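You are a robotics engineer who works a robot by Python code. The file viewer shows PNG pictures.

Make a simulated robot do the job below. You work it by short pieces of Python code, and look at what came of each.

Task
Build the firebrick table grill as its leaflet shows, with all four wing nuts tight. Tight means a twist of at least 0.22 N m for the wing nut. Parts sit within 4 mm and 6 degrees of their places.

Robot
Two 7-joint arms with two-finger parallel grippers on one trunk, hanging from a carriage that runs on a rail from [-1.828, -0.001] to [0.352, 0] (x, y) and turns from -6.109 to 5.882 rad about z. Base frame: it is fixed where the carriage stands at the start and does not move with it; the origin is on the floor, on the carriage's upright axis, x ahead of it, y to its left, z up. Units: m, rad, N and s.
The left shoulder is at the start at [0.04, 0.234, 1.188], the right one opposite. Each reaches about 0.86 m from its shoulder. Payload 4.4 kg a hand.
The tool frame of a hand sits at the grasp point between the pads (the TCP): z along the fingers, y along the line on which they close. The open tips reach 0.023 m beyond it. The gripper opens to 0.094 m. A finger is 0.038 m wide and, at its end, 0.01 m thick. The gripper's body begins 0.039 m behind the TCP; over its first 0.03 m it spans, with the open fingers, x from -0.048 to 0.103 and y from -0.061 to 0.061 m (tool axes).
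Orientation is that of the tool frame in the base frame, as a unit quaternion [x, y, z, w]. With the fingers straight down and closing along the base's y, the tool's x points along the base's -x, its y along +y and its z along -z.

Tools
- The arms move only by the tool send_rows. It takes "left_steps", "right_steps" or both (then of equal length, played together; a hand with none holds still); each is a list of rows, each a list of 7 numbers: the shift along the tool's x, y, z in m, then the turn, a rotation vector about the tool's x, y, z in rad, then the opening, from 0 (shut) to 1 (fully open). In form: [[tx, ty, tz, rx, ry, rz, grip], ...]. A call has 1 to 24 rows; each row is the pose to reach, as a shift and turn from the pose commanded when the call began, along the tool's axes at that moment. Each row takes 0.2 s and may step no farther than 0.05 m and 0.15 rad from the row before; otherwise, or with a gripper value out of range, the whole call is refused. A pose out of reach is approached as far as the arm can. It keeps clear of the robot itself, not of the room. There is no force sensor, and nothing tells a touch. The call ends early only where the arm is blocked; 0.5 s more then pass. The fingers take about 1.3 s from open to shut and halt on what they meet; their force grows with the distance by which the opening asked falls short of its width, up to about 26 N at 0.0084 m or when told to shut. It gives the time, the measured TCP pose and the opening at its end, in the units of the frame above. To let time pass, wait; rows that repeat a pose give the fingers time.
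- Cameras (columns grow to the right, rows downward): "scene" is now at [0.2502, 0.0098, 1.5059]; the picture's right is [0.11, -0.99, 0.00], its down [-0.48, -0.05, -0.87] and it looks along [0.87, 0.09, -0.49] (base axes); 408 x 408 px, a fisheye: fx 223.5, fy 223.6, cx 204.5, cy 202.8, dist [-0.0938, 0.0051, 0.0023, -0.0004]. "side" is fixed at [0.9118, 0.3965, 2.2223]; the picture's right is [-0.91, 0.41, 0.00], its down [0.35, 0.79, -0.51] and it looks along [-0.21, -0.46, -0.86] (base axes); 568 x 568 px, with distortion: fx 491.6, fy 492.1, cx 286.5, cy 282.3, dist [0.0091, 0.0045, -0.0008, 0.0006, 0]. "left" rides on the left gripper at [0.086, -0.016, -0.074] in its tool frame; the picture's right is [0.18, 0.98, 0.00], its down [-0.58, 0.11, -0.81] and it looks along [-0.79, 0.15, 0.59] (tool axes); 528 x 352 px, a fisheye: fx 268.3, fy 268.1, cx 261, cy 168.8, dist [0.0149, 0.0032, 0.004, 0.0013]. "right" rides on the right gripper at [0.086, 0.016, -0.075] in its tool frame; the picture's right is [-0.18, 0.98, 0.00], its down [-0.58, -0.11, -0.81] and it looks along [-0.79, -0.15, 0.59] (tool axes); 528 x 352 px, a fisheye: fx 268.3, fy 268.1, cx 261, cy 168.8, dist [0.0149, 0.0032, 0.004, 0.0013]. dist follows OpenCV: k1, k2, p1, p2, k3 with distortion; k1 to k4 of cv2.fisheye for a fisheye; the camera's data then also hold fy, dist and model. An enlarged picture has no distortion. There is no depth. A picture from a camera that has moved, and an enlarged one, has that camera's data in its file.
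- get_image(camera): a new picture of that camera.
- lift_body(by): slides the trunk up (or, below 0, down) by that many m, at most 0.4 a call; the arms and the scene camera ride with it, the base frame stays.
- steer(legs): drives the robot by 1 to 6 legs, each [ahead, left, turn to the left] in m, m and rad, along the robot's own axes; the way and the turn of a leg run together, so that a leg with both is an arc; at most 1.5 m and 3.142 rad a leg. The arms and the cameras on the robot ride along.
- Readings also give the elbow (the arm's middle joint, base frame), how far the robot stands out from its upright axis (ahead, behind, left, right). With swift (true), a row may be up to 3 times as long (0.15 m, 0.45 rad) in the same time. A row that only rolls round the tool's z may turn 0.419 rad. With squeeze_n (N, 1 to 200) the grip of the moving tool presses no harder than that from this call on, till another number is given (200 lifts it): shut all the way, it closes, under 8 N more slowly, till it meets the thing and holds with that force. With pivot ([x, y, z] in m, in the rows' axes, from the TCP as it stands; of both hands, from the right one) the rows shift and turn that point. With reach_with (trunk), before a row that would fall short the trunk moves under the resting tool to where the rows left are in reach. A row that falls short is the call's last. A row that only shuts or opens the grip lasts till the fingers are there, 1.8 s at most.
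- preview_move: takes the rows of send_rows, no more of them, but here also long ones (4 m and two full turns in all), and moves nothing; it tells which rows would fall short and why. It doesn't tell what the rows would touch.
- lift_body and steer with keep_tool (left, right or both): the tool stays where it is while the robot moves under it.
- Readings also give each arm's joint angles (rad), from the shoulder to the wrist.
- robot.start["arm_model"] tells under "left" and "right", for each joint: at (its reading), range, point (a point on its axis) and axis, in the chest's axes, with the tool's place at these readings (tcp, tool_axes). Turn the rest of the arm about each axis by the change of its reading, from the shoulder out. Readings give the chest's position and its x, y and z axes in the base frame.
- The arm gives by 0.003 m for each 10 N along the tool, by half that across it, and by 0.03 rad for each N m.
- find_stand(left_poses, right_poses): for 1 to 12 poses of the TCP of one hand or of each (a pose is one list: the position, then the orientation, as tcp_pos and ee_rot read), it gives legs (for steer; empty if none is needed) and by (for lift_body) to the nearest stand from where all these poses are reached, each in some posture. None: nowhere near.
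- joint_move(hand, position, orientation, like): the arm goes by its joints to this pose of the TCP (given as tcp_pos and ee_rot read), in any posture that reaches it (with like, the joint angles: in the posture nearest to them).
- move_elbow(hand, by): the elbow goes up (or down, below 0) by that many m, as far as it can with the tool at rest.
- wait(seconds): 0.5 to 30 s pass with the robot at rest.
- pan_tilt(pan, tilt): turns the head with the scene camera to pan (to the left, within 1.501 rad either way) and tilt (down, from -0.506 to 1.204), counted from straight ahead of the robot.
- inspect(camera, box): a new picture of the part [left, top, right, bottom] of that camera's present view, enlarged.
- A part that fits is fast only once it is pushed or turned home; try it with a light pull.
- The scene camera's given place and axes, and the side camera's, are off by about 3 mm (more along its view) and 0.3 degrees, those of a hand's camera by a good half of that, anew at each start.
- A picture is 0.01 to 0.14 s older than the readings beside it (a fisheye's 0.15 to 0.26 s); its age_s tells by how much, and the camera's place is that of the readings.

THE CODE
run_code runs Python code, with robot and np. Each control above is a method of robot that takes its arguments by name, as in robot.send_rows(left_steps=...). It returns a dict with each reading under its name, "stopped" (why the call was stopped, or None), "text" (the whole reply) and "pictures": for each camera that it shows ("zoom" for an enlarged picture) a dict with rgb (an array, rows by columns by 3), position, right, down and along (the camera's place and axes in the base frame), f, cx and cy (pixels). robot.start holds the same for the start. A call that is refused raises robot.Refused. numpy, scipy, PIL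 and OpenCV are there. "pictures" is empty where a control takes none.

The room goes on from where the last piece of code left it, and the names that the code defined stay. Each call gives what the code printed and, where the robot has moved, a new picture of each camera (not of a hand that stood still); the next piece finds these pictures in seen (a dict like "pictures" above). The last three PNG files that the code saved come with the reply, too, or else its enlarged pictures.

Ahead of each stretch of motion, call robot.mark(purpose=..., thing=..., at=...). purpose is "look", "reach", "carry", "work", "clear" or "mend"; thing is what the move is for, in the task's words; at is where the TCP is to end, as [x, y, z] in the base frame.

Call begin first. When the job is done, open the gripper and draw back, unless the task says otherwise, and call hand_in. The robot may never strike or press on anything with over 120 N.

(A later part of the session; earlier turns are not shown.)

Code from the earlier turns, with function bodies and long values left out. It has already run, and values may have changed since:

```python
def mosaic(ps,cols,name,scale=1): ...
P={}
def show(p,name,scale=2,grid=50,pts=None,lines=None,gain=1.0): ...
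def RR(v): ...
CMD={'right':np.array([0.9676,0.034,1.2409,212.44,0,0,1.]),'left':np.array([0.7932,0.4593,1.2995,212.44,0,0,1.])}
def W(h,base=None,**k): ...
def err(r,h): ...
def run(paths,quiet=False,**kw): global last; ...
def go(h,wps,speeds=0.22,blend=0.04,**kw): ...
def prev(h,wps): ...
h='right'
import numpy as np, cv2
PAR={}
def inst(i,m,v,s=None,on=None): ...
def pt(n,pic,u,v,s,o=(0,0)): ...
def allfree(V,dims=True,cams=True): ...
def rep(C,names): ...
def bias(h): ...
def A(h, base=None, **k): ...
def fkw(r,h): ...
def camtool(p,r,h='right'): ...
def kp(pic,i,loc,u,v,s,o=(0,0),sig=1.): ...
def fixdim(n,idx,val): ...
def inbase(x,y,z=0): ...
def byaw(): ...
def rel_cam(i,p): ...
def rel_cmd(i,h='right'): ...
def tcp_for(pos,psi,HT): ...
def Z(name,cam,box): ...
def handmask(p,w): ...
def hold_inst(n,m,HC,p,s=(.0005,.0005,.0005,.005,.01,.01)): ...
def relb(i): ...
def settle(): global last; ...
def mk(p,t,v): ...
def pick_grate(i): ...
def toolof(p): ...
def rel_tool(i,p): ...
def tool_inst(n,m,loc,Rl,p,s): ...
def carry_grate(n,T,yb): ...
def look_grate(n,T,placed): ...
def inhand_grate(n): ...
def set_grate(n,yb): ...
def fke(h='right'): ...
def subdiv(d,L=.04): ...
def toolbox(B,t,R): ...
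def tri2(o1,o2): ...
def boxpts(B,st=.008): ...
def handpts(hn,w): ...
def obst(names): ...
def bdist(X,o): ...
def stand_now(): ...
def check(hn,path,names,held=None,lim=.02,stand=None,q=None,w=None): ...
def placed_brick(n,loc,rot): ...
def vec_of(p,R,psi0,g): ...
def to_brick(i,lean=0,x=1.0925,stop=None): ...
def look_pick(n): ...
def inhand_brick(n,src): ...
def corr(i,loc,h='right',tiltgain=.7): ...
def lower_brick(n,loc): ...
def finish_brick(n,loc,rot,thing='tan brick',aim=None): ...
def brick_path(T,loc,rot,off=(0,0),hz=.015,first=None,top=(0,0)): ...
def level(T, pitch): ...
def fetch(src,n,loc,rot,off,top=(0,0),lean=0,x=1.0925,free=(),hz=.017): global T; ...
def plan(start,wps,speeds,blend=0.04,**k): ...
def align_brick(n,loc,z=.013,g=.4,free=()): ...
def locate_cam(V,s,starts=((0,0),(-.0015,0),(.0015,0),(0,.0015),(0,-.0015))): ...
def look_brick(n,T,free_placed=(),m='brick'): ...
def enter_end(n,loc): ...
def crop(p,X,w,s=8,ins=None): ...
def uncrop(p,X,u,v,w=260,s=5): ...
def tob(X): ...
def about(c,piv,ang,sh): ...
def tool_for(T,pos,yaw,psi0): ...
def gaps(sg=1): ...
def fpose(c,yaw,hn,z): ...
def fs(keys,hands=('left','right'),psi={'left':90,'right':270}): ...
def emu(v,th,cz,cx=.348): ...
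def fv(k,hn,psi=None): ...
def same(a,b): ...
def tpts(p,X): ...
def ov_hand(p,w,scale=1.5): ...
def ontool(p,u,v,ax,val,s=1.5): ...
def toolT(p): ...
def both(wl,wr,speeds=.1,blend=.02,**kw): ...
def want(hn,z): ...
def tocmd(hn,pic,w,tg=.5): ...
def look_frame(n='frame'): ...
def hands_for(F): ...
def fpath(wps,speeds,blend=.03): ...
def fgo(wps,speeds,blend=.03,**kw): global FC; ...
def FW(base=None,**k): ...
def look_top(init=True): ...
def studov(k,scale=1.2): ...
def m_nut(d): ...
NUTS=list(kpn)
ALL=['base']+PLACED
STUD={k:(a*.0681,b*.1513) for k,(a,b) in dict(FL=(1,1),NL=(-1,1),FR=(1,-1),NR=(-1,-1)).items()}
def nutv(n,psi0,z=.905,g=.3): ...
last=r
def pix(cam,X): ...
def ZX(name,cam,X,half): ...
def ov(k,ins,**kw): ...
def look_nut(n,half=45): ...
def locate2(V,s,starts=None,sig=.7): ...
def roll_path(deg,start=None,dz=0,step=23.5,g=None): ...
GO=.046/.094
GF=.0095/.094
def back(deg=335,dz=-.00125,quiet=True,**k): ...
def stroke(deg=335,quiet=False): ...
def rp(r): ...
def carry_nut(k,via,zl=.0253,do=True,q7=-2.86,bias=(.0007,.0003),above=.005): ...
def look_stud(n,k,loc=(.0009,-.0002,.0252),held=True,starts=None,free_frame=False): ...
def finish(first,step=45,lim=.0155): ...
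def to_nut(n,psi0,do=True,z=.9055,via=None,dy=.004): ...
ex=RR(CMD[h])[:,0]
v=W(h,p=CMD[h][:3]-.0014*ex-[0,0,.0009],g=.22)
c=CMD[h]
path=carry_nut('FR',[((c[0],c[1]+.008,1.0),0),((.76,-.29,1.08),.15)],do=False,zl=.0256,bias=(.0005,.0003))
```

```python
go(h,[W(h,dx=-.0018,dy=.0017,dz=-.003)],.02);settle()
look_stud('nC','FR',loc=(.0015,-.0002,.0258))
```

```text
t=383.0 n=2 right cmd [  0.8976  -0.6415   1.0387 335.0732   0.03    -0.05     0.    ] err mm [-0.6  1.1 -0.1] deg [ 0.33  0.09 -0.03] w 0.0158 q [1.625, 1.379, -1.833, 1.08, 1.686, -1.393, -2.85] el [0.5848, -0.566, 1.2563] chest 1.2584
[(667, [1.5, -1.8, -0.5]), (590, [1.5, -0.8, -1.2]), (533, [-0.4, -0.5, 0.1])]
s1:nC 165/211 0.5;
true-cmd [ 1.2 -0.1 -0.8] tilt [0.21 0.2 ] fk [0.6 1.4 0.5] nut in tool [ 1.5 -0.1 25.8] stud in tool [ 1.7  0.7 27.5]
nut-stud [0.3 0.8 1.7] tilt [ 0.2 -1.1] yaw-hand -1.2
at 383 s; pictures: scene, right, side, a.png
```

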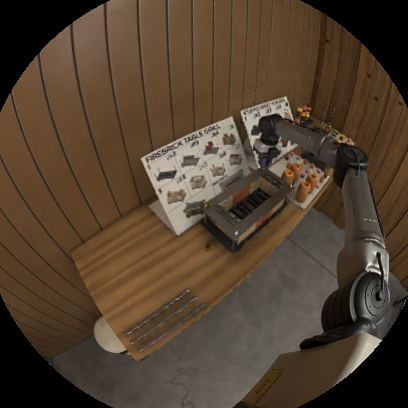

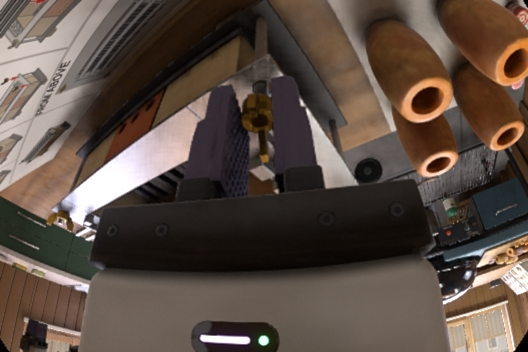

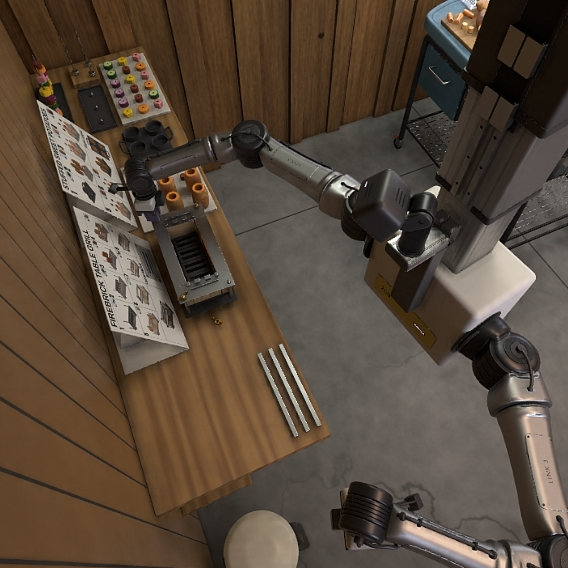

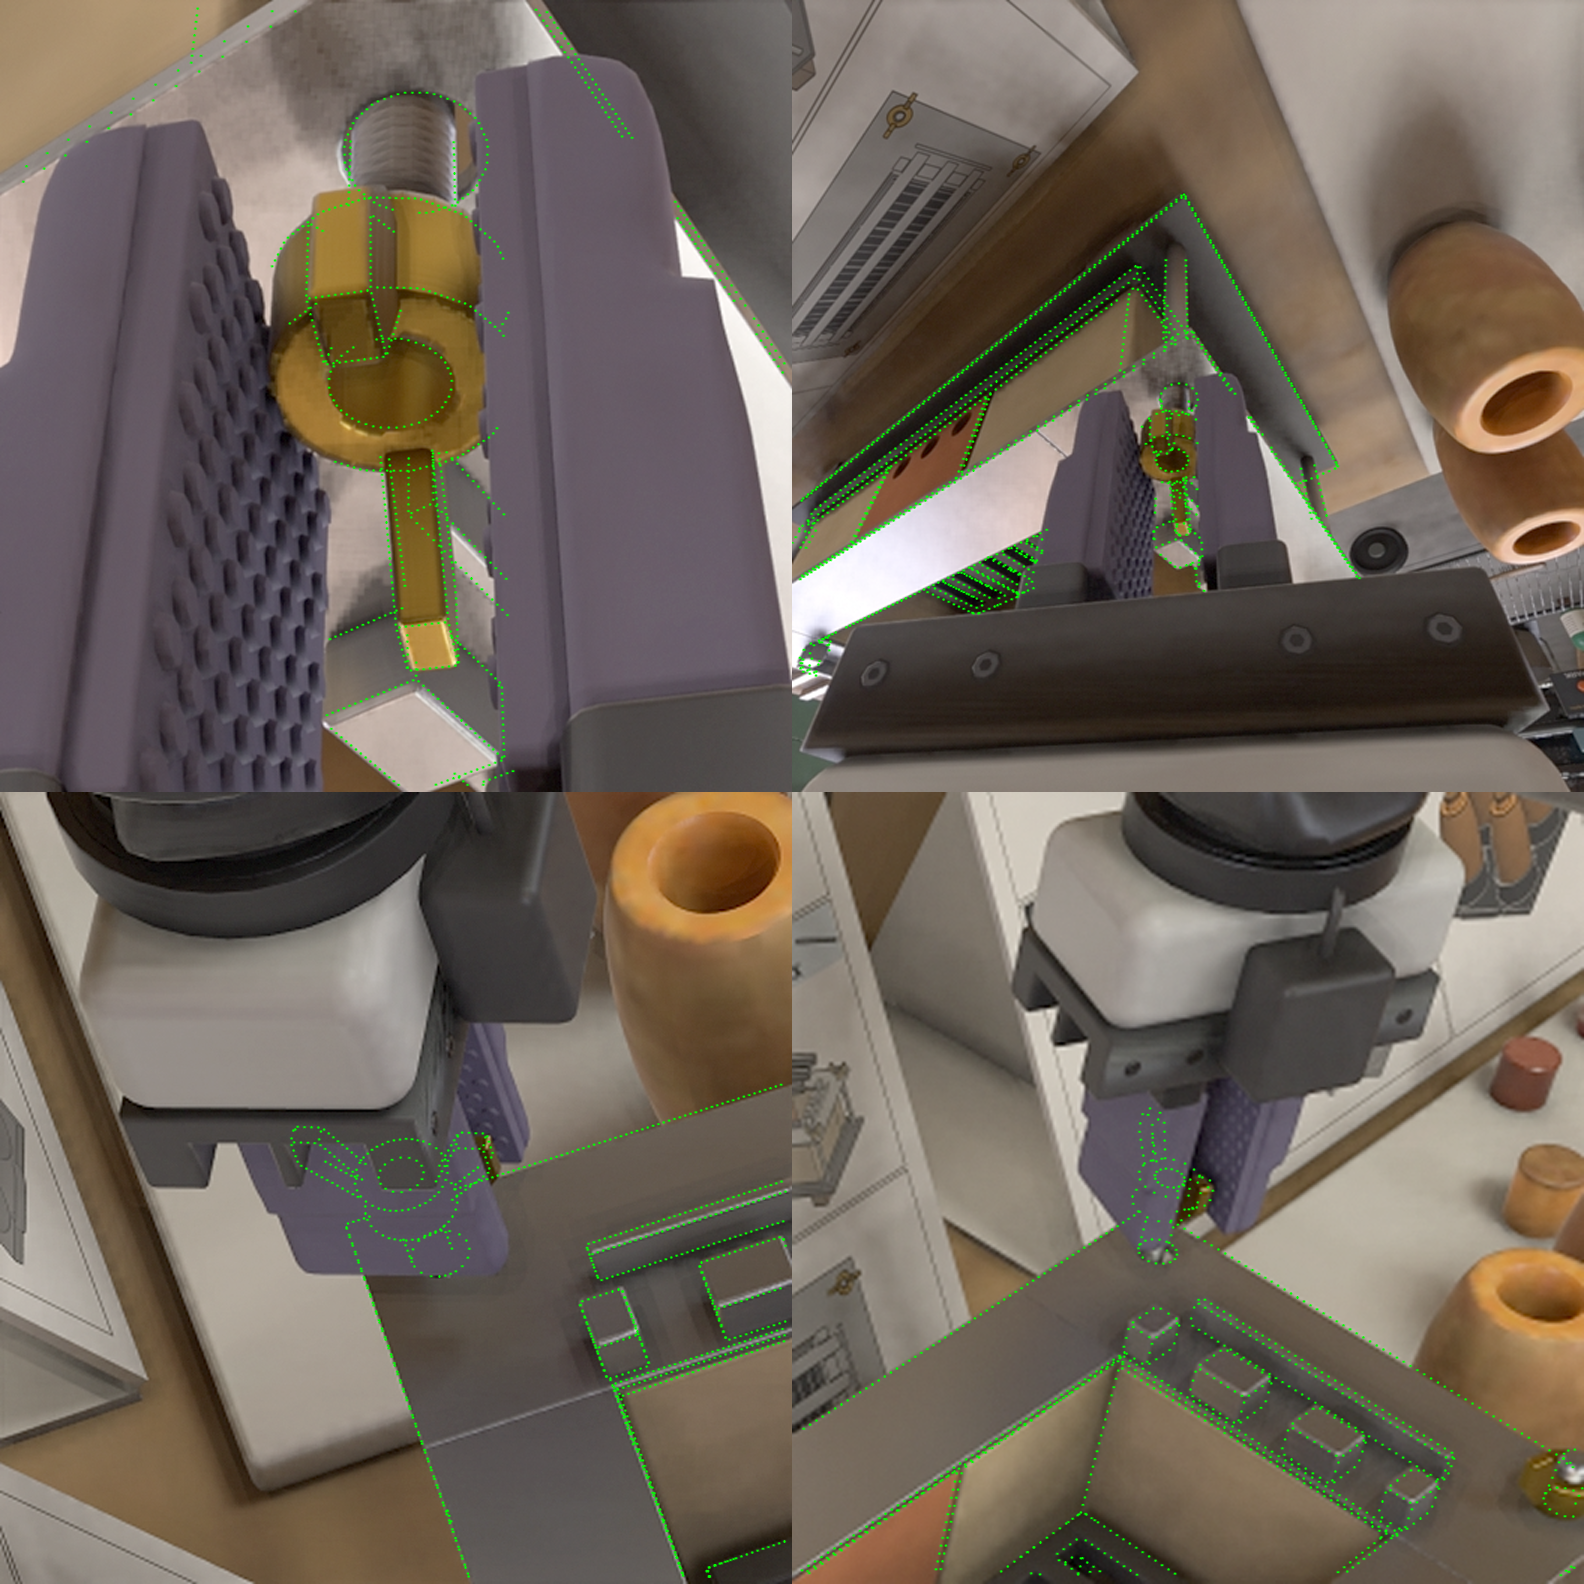

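```python
go(h,[W(h,dy=-.0003,dz=-.0142)],.02);settle();print(fke())
Z('s1','right',[205,70,315,180])
mosaic([show(P['s1'],None,1.5,gain=1.8)],1,'a.png')
```

```text
t=384.4 n=4 right cmd [  0.8976  -0.6418   1.0245 335.0732   0.03    -0.05     0.    ] err mm [ 0.4 -0.2  4.1] deg [ 0.33  0.09 -0.03] w 0.0158 q [1.595, 1.372, -1.834, 1.068, 1.698, -1.367, -2.857] el [0.59, -0.5658, 1.2547] chest 1.2587
[0.4 0.4 2.7]
at 385 s; pictures: scene, right, side, a.png
```

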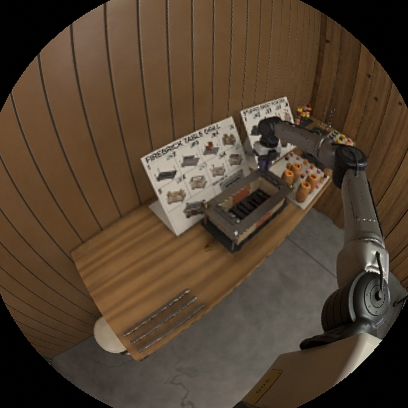

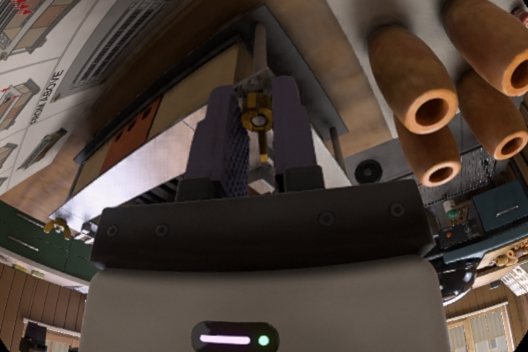

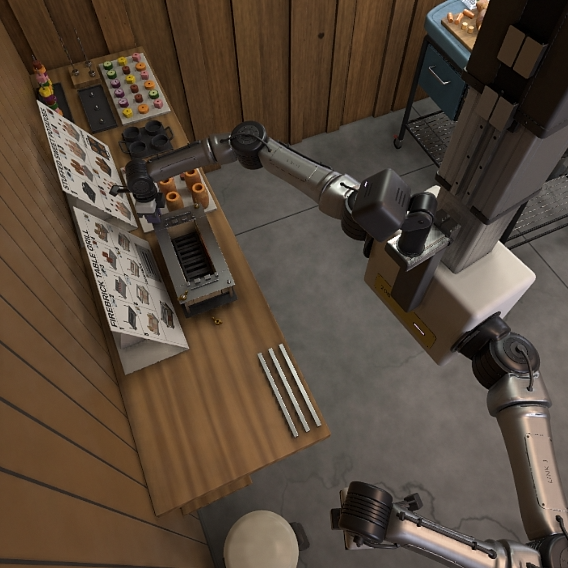

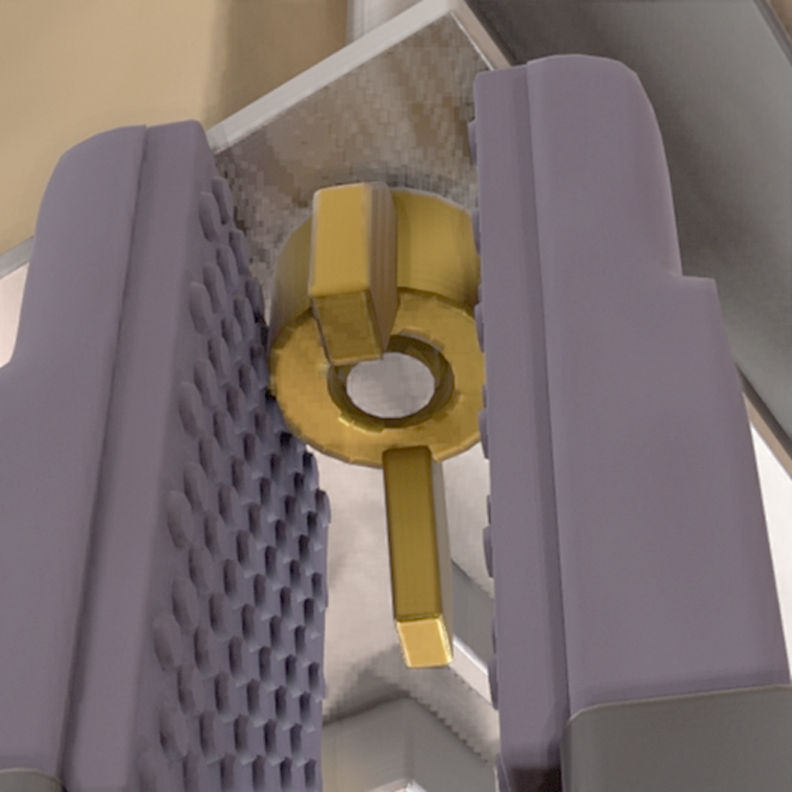

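```python
mk('work','wing nut',CMD[h])
a=roll_path(331,W(h,dx=.0008,dy=-.0003),dz=-.0005);b=W(h,a[-1],dz=.0025);c=W(h,b,g=GO);d=W(h,c,z=1.0354)
r=run({h:a},quiet=True);rp(r)
Z('s1','right',[205,70,315,180]);im1=show(P['s1'],None,1.5,gain=1.8)
if r['right_width']>.0145 and abs(err(r,h)[1][2])<.45:
    run({h:np.vstack([b,c,d,roll_path(-335,d)])},quiet=True,squeeze_n=17);rp(last)
    r=stroke(335,quiet=True);rp(r)
    back(335);r=stroke(335,quiet=True);rp(r)
Z('s1','right',[205,70,315,180]);print(CMD[h],fke())
mosaic([im1,show(P['s1'],None,1.5,gain=1.8)],2,'a.png')
```

```text
4 0.0158 2.916 -0.06
339 0.0461 -2.93 0.31
4 0.0088 2.92 0.17
4 0.011 2.92 0.05
[ 0.8984 -0.6421  1.0342  4.0732  0.03   -0.05    0.1011] [0.4 1.2 0.5]
at 409 s; pictures: scene, right, side, a.png
```

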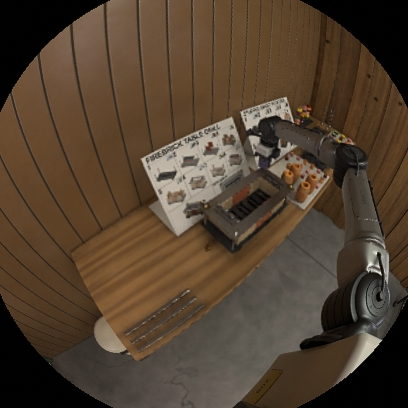

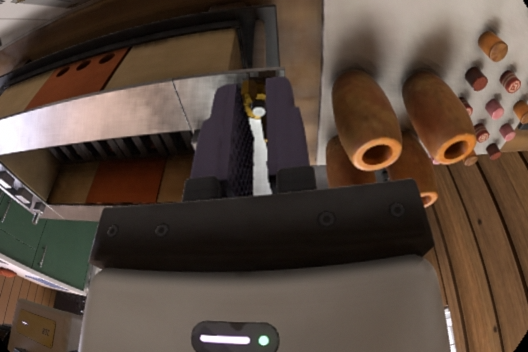

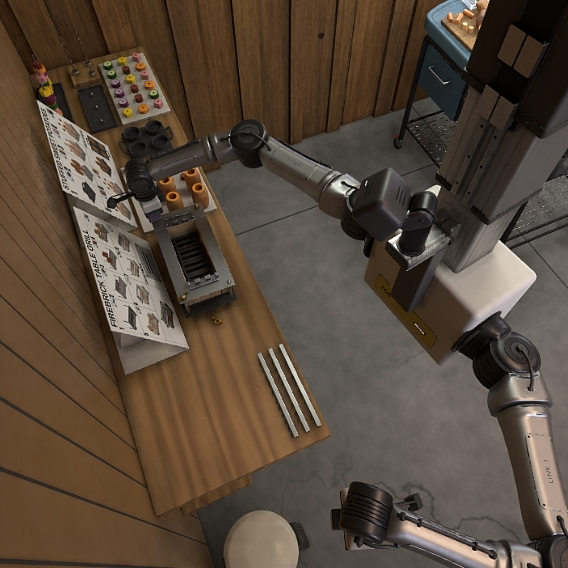

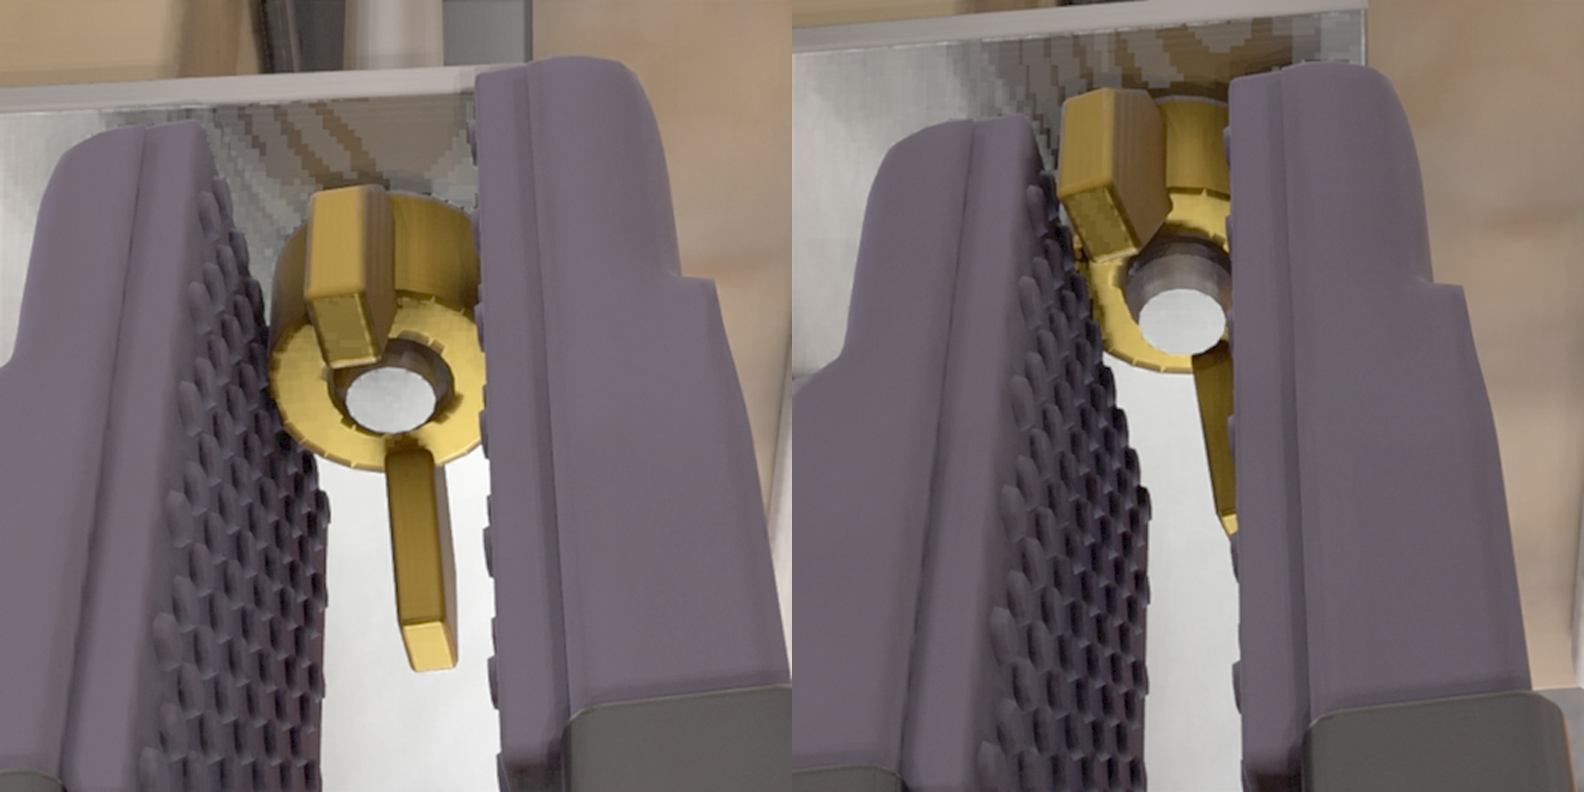

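```python
back(335,dz=-.003,dy=-.0005);finish(200,step=45,lim=.015)
Z('s1','right',[205,70,315,180]);print(CMD[h],fke())
mosaic([show(P['s1'],None,1.5,gain=1.8)],1,'a.png')
```

```text
139 0.0152 0.567 -0.4
139 0.0152 0.567 -0.4
[  0.8984  -0.6426   1.0312 139.0732   0.03    -0.05     0.1011] [-0.2  1.2 -1.7]
at 418 s; pictures: scene, right, side, a.png
```

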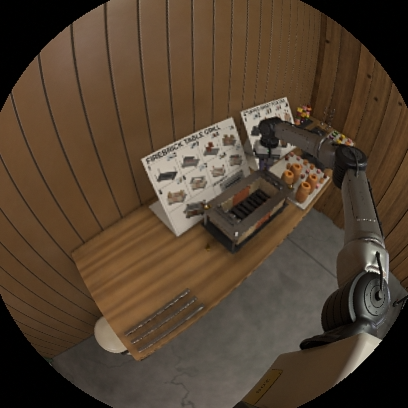

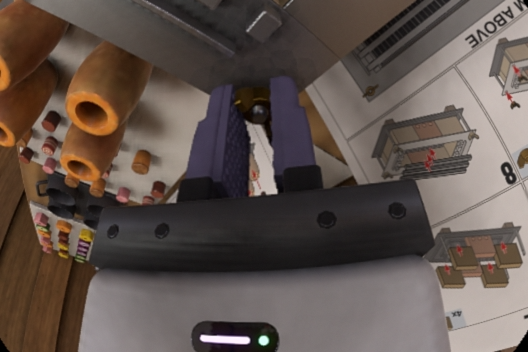

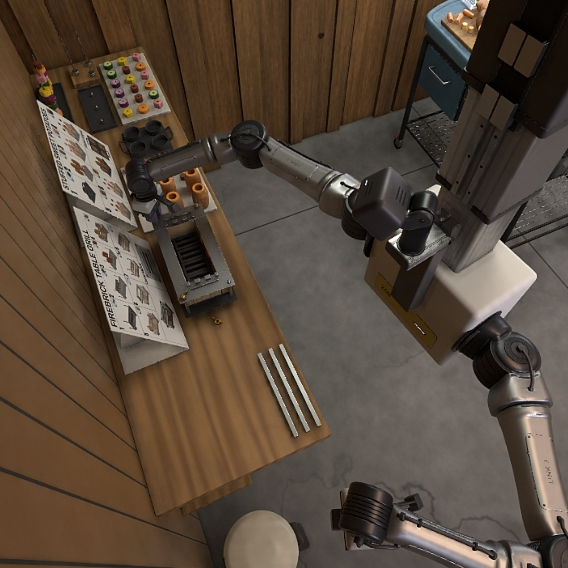

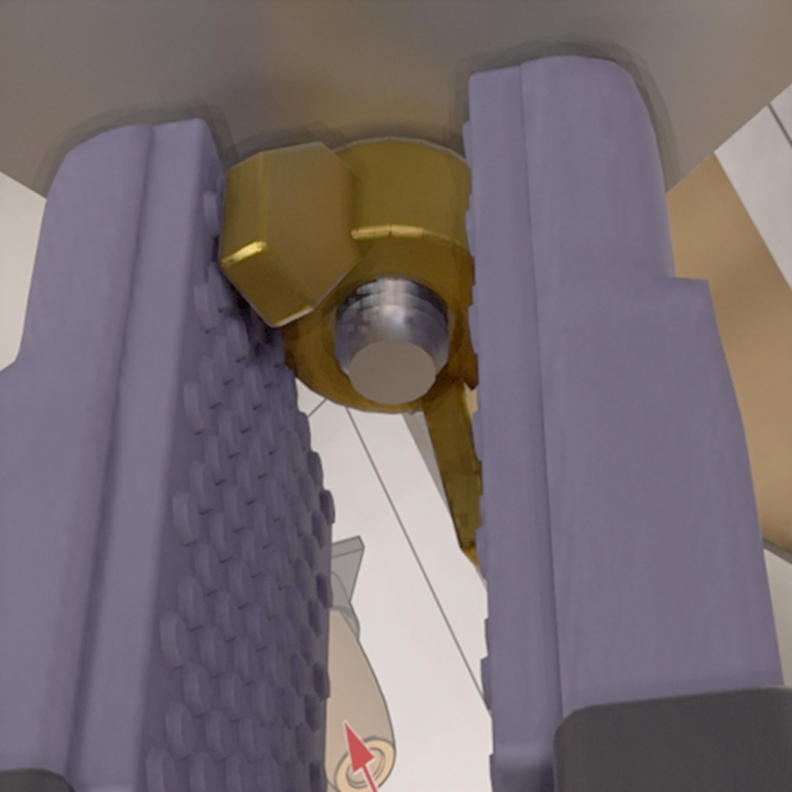

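```python
def steps(lim=.015,step=45,dz=0):
    r=run({h:roll_path(step,dz=dz)},quiet=True);rp(r)
    while r['right_width']<lim and r['right_joint angles'][6]<2.85:
        d=min(step if r['right_width']<.0125 else 22,np.degrees(2.92-r['right_joint angles'][6]))
        r=run({h:roll_path(d)},quiet=True);rp(r)
    settle();rp(last)
steps(dz=.0018)
Z('s1','right',[205,70,315,180]);print(CMD[h],fke())
mosaic([show(P['s1'],None,1.5,gain=1.8)],1,'a.png')
```

```text
94 0.0153 1.349 0.06
94 0.0153 1.358 -0.35
[ 0.8984 -0.6426  1.033  94.0732  0.03   -0.05    0.1011] [ 0.5  1.9 -3. ]
at 420 s; pictures: scene, right, side, a.png
```

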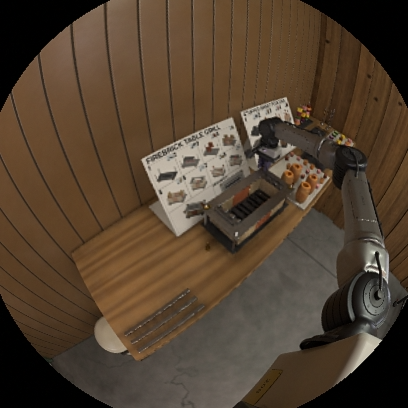

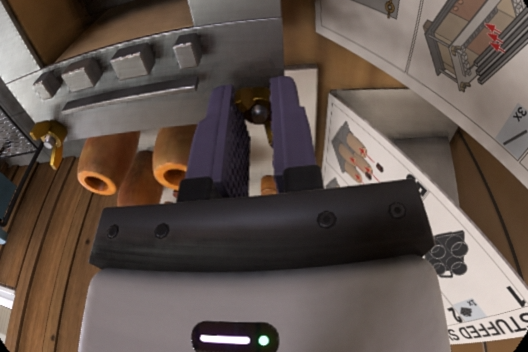

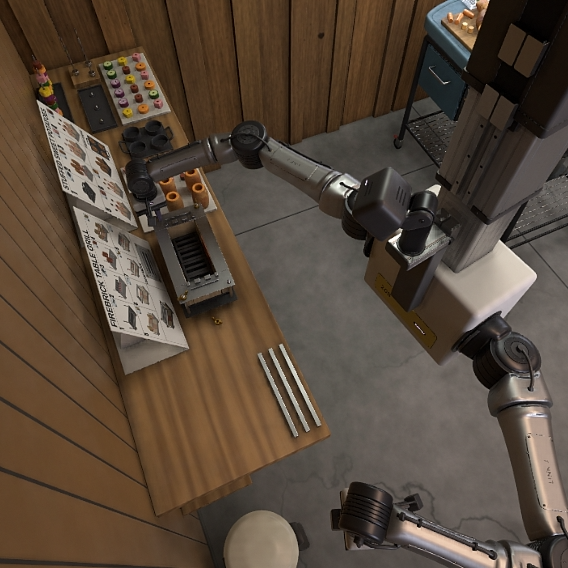

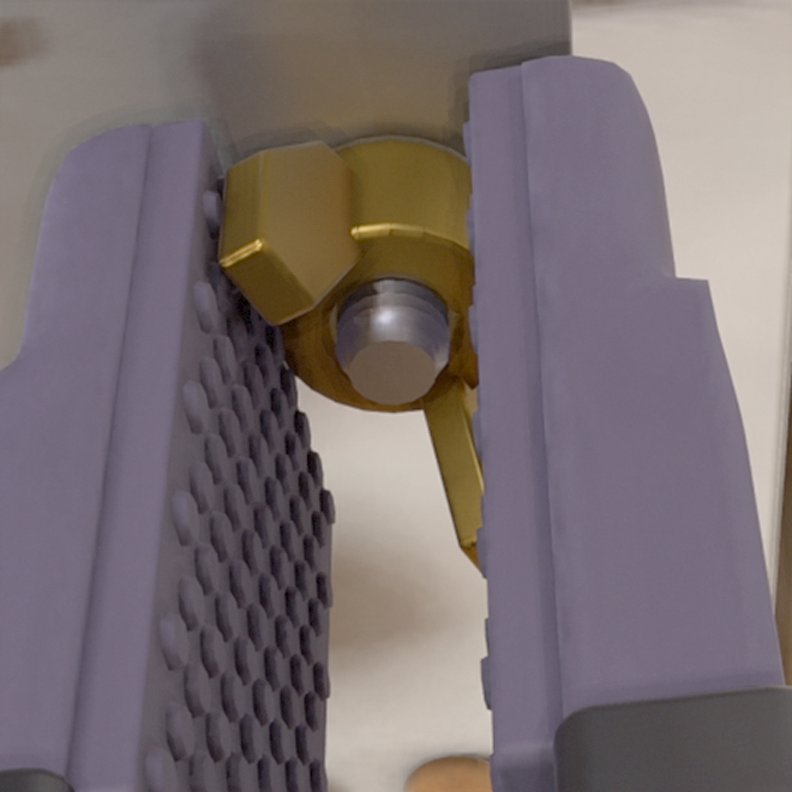

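```python
for d in (45,44):
    r=run({h:roll_path(d,dz=-.0005)},quiet=True);rp(r)
    if r['right_width']>.018: break
settle();rp(last)
Z('s1','right',[205,70,315,180]);print(CMD[h],fke())
mosaic([show(P['s1'],None,1.5,gain=1.8)],1,'a.png')
```

```text
49 0.0153 2.14 -0.3
5 0.0153 2.902 -0.03
5 0.0154 2.902 -0.03
[ 0.8984 -0.6426  1.032   5.0732  0.03   -0.05    0.1011] [ 0.2  1.2 -1.7]
at 422 s; pictures: scene, right, side, a.png
```

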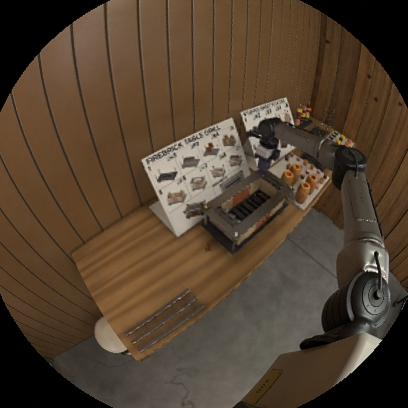

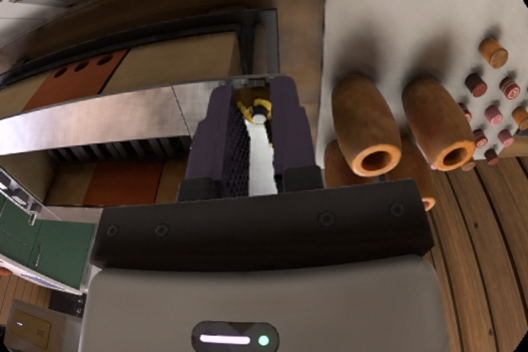

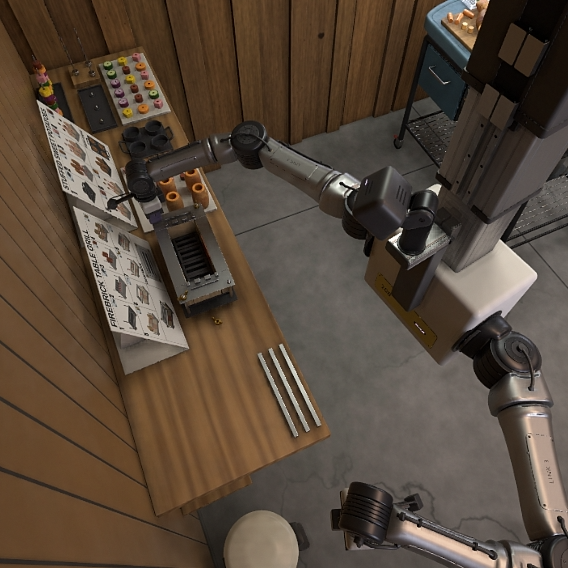

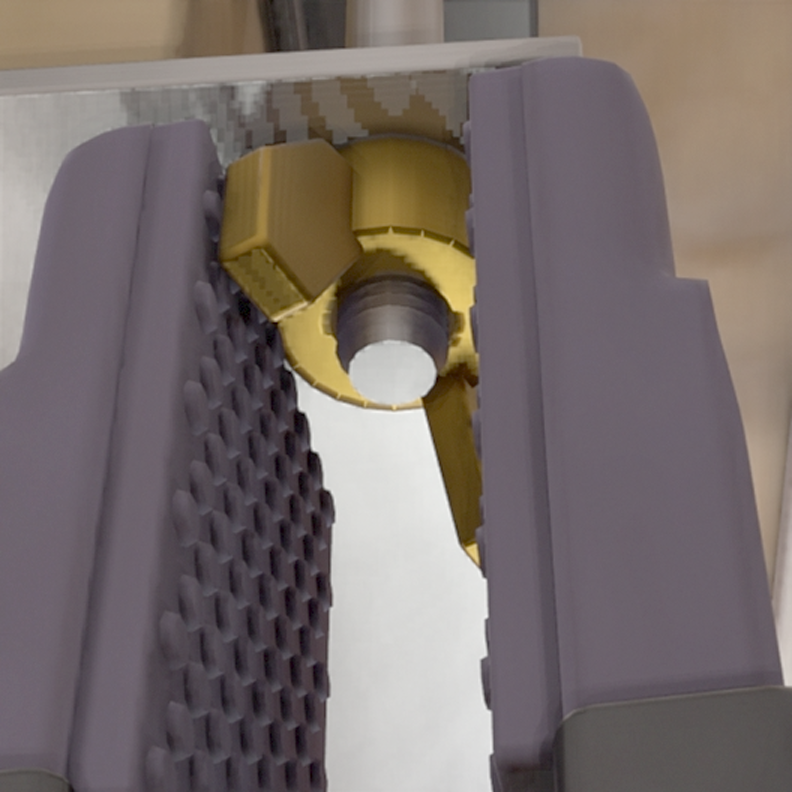

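```python
back(191,dz=.0008)
def finish2(first=30,lim=.015):
    b=W(h,g=GF);r=run({h:np.vstack([b,roll_path(first,b,step=12)])},quiet=True);rp(r)
    while r['right_width']<lim and r['right_joint angles'][6]<2.85:
        d=min(35 if r['right_width']<.0125 else 20,np.degrees(2.92-r['right_joint angles'][6]))
        r=run({h:roll_path(d,step=15)},quiet=True);rp(r)
    settle();rp(last)
    Z('s1','right',[205,70,315,180]);print(CMD[h],fke())
    mosaic([show(P['s1'],None,1.5,gain=1.8)],1,'a.png')
finish2()
```

```text
166 0.0148 0.084 0.6
146 0.0184 0.431 0.57
146 0.0184 0.433 0.57
[  0.8984  -0.6426   1.0328 146.0732   0.03    -0.05     0.1011] [-0.8  2.3  0.1]
at 430 s; pictures: scene, right, side, a.png
```

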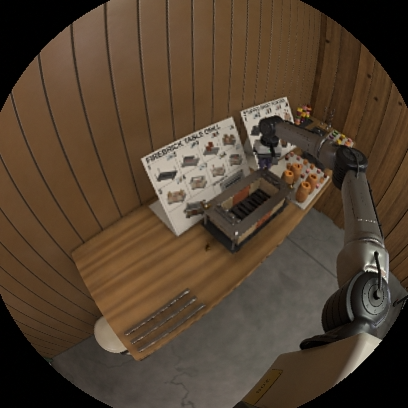

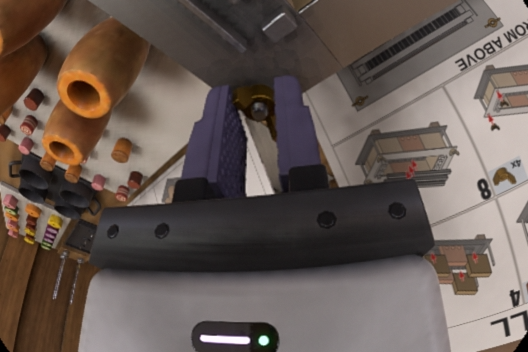

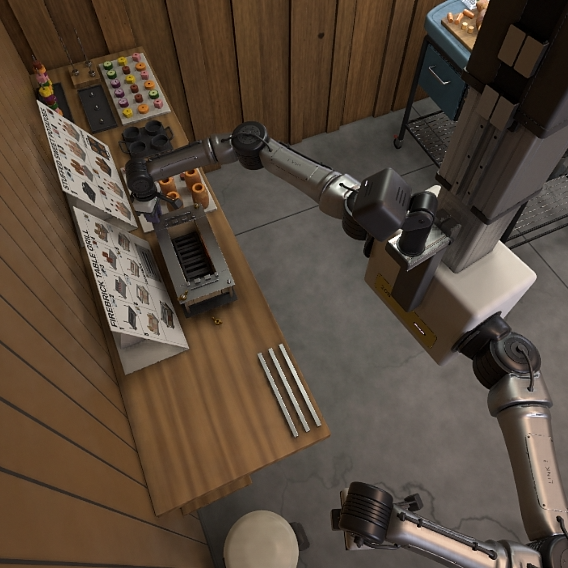

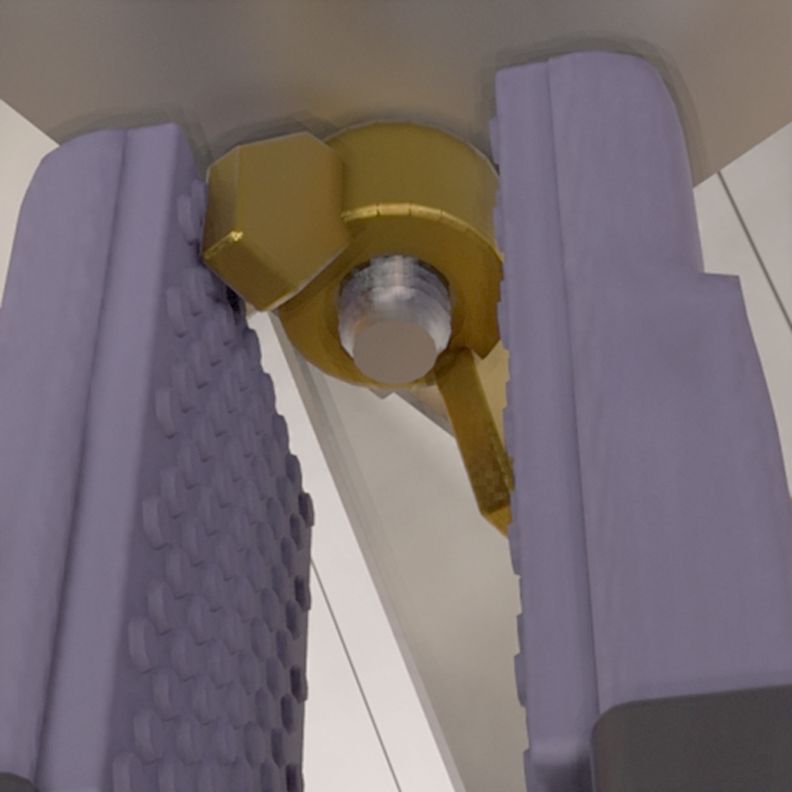

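```python
inst('nC','nut',[*inbase(*STUD['FR'],.0903),np.radians(173),0,0],[.001,.001,.002,.1,.002,.002]);DONE=['nB','nD','nC']
a=W(h,g=GO);v=np.array([.7633,-.6402,1.033,246,.03,-.05,GO])
path=plan(a,[W(h,a,z=1.058),W(h,v,z=1.058,psi=238),v],[.08,.15,.06],.012)
check(h,path,['FR'],lim=.012);print(len(path))
mk('clear','wing nut',W(h,dz=.025));run({h:np.array([a])},quiet=True)
mk('work','wing nut',v);run({h:path});
b=W(h,g=GF);r=run({h:np.vstack([b,roll_path(18,b)])},quiet=True);rp(r);settle();rp(last)
Z('s1','right',[205,70,315,180]);print(CMD[h],fke())
mosaic([show(P['s1'],None,1.5,gain=1.8)],1,'a.png')
```

```text
ikerr 0.000 q [ 1.57  1.77 -1.75  1.57  1.57 -1.39 -1.18] n 16 []
16
t=434.6 n=16 right cmd [  0.7633  -0.6402   1.033  246.       0.03    -0.05     0.4894] err mm [-1.8 -0.8  0.3] deg [0.07 0.11 0.33] w 0.0454 q [1.613, 1.772, -1.794, 1.573, 1.564, -1.389, -1.187] el [0.4463, -0.5989, 1.2555] chest 1.265
228 0.0178 -0.888 1.13
228 0.0178 -0.887 0.93
[  0.7633  -0.6402   1.033  228.       0.03    -0.05     0.1011] [-1.7 -1.6  1.5]
at 438 s; pictures: scene, right, side, a.png
```

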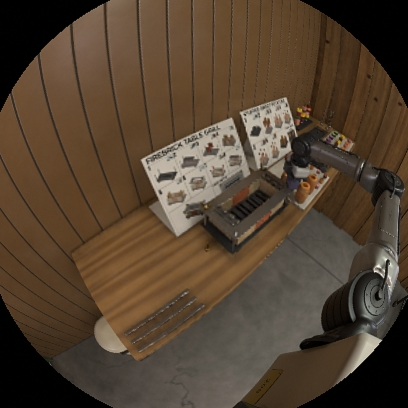

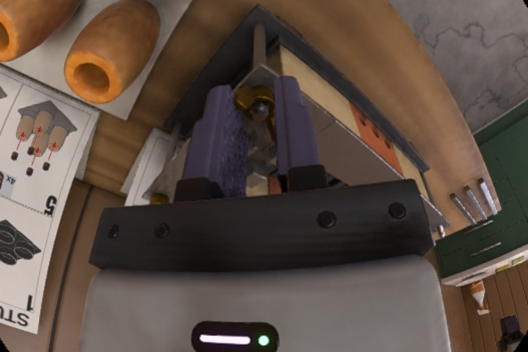

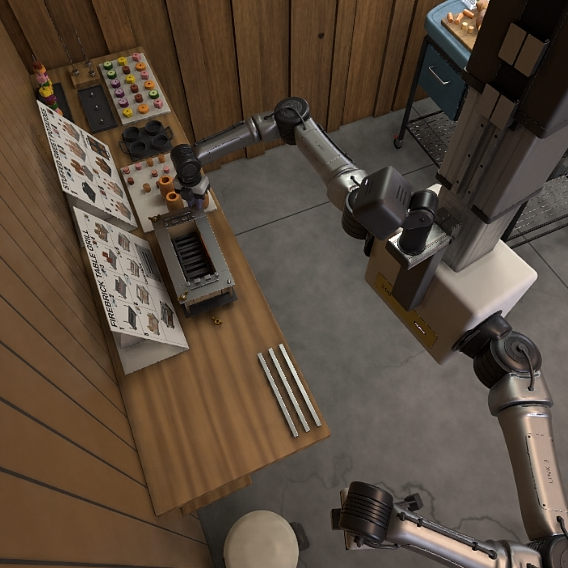

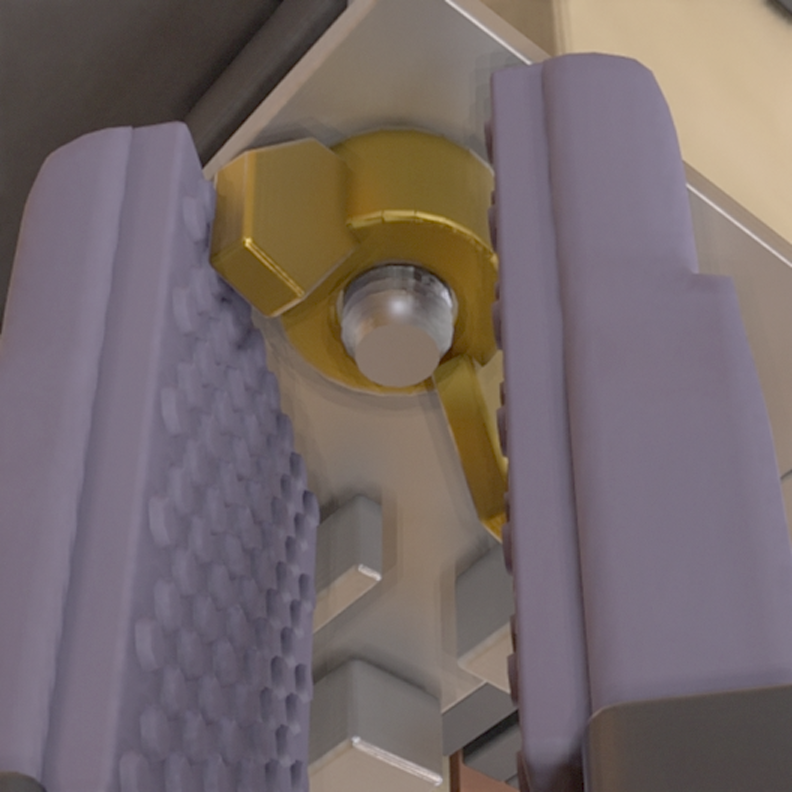

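```python
yA=PAR['p_nA'][3];u=np.array([np.cos(np.radians(127.7)),np.sin(np.radians(127.7)),0])
v=nutv('nA',128,z=.9137,g=.2);v[:3]+=.029*u-[.0003,.0006,0];v[4:6]=0,-.05
a=W(h,g=.3);up=W(h,a,z=1.078)
path=plan(a,[up,W(h,v,z=1.078,dy=.012,dx=-.006,psi=v[3]+10),W(h,v,z=.96,dy=.003),v],[.12,.24,.18,.07],[.02,.03,.012]);print(len(path),v)
check(h,path[2:],ALL+DONE,lim=.025)
prev(h,path[np.unique(np.linspace(0,len(path)-1,24).round().astype(int))])
v2=W(h,v,p=v[:3]+.032*u);v3=W(h,v2,p=v2[:3]-.029*u,z=.905,g=.3)
check(h,[v2,v3],ALL+DONE,lim=.025)
```

```text
21 [  0.8185  -0.2638   0.9137 127.7084   0.      -0.05     0.2   ]
ikerr 0.000 q [ 1.32  1.12 -1.83  1.98  1.26 -1.17  2.01] n 19 ['body-FR 9@18', 'fing-table 11@18']
every row is in reach
ikerr 0.000 q [ 1.16  1.13 -1.64  1.99  1.22 -1.25  2.  ] n 2 ['body-FR 11@1', 'fing-table 11@1']
at 438 s; pictures: scene, side
```

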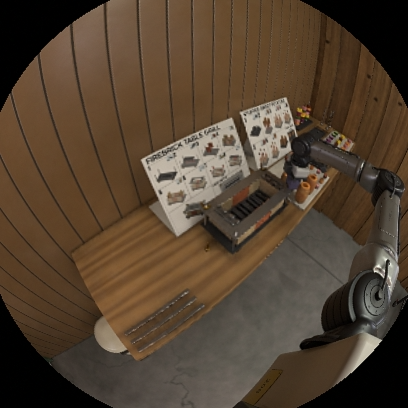

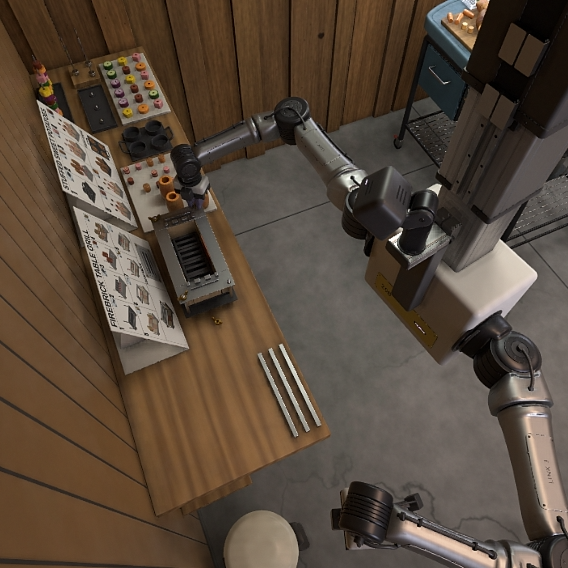

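```python
mk('clear','wing nut',up);run({h:np.array([a])},quiet=True,squeeze_n=200)
mk('reach','wing nut',v);run({h:path});settle()
look_nut('nA',60)
```

```text
t=443.5 n=21 right cmd [  0.8185  -0.2638   0.9137 127.7084   0.      -0.05     0.2   ] err mm [-1.3  0.5  1.1] deg [-0.    0.05  0.08] w 0.0187 q [1.326, 1.127, -1.838, 1.988, 1.258, -1.175, 2.016] el [0.6567, -0.5163, 1.2104] chest 1.2651
n1:nA 123/154 0.4; n2:nA 36/60 0.8;
true-cmd [-1.6  0.1  1. ] [ 0.12  0.12 -0.19] fk [-1.8 -0.5  1.6] nut [ 0.8365 -0.2862  0.88  ] 127.1 in tool [-29.8   1.4  34.8]
at 444 s; pictures: scene, right, side, a.png
```

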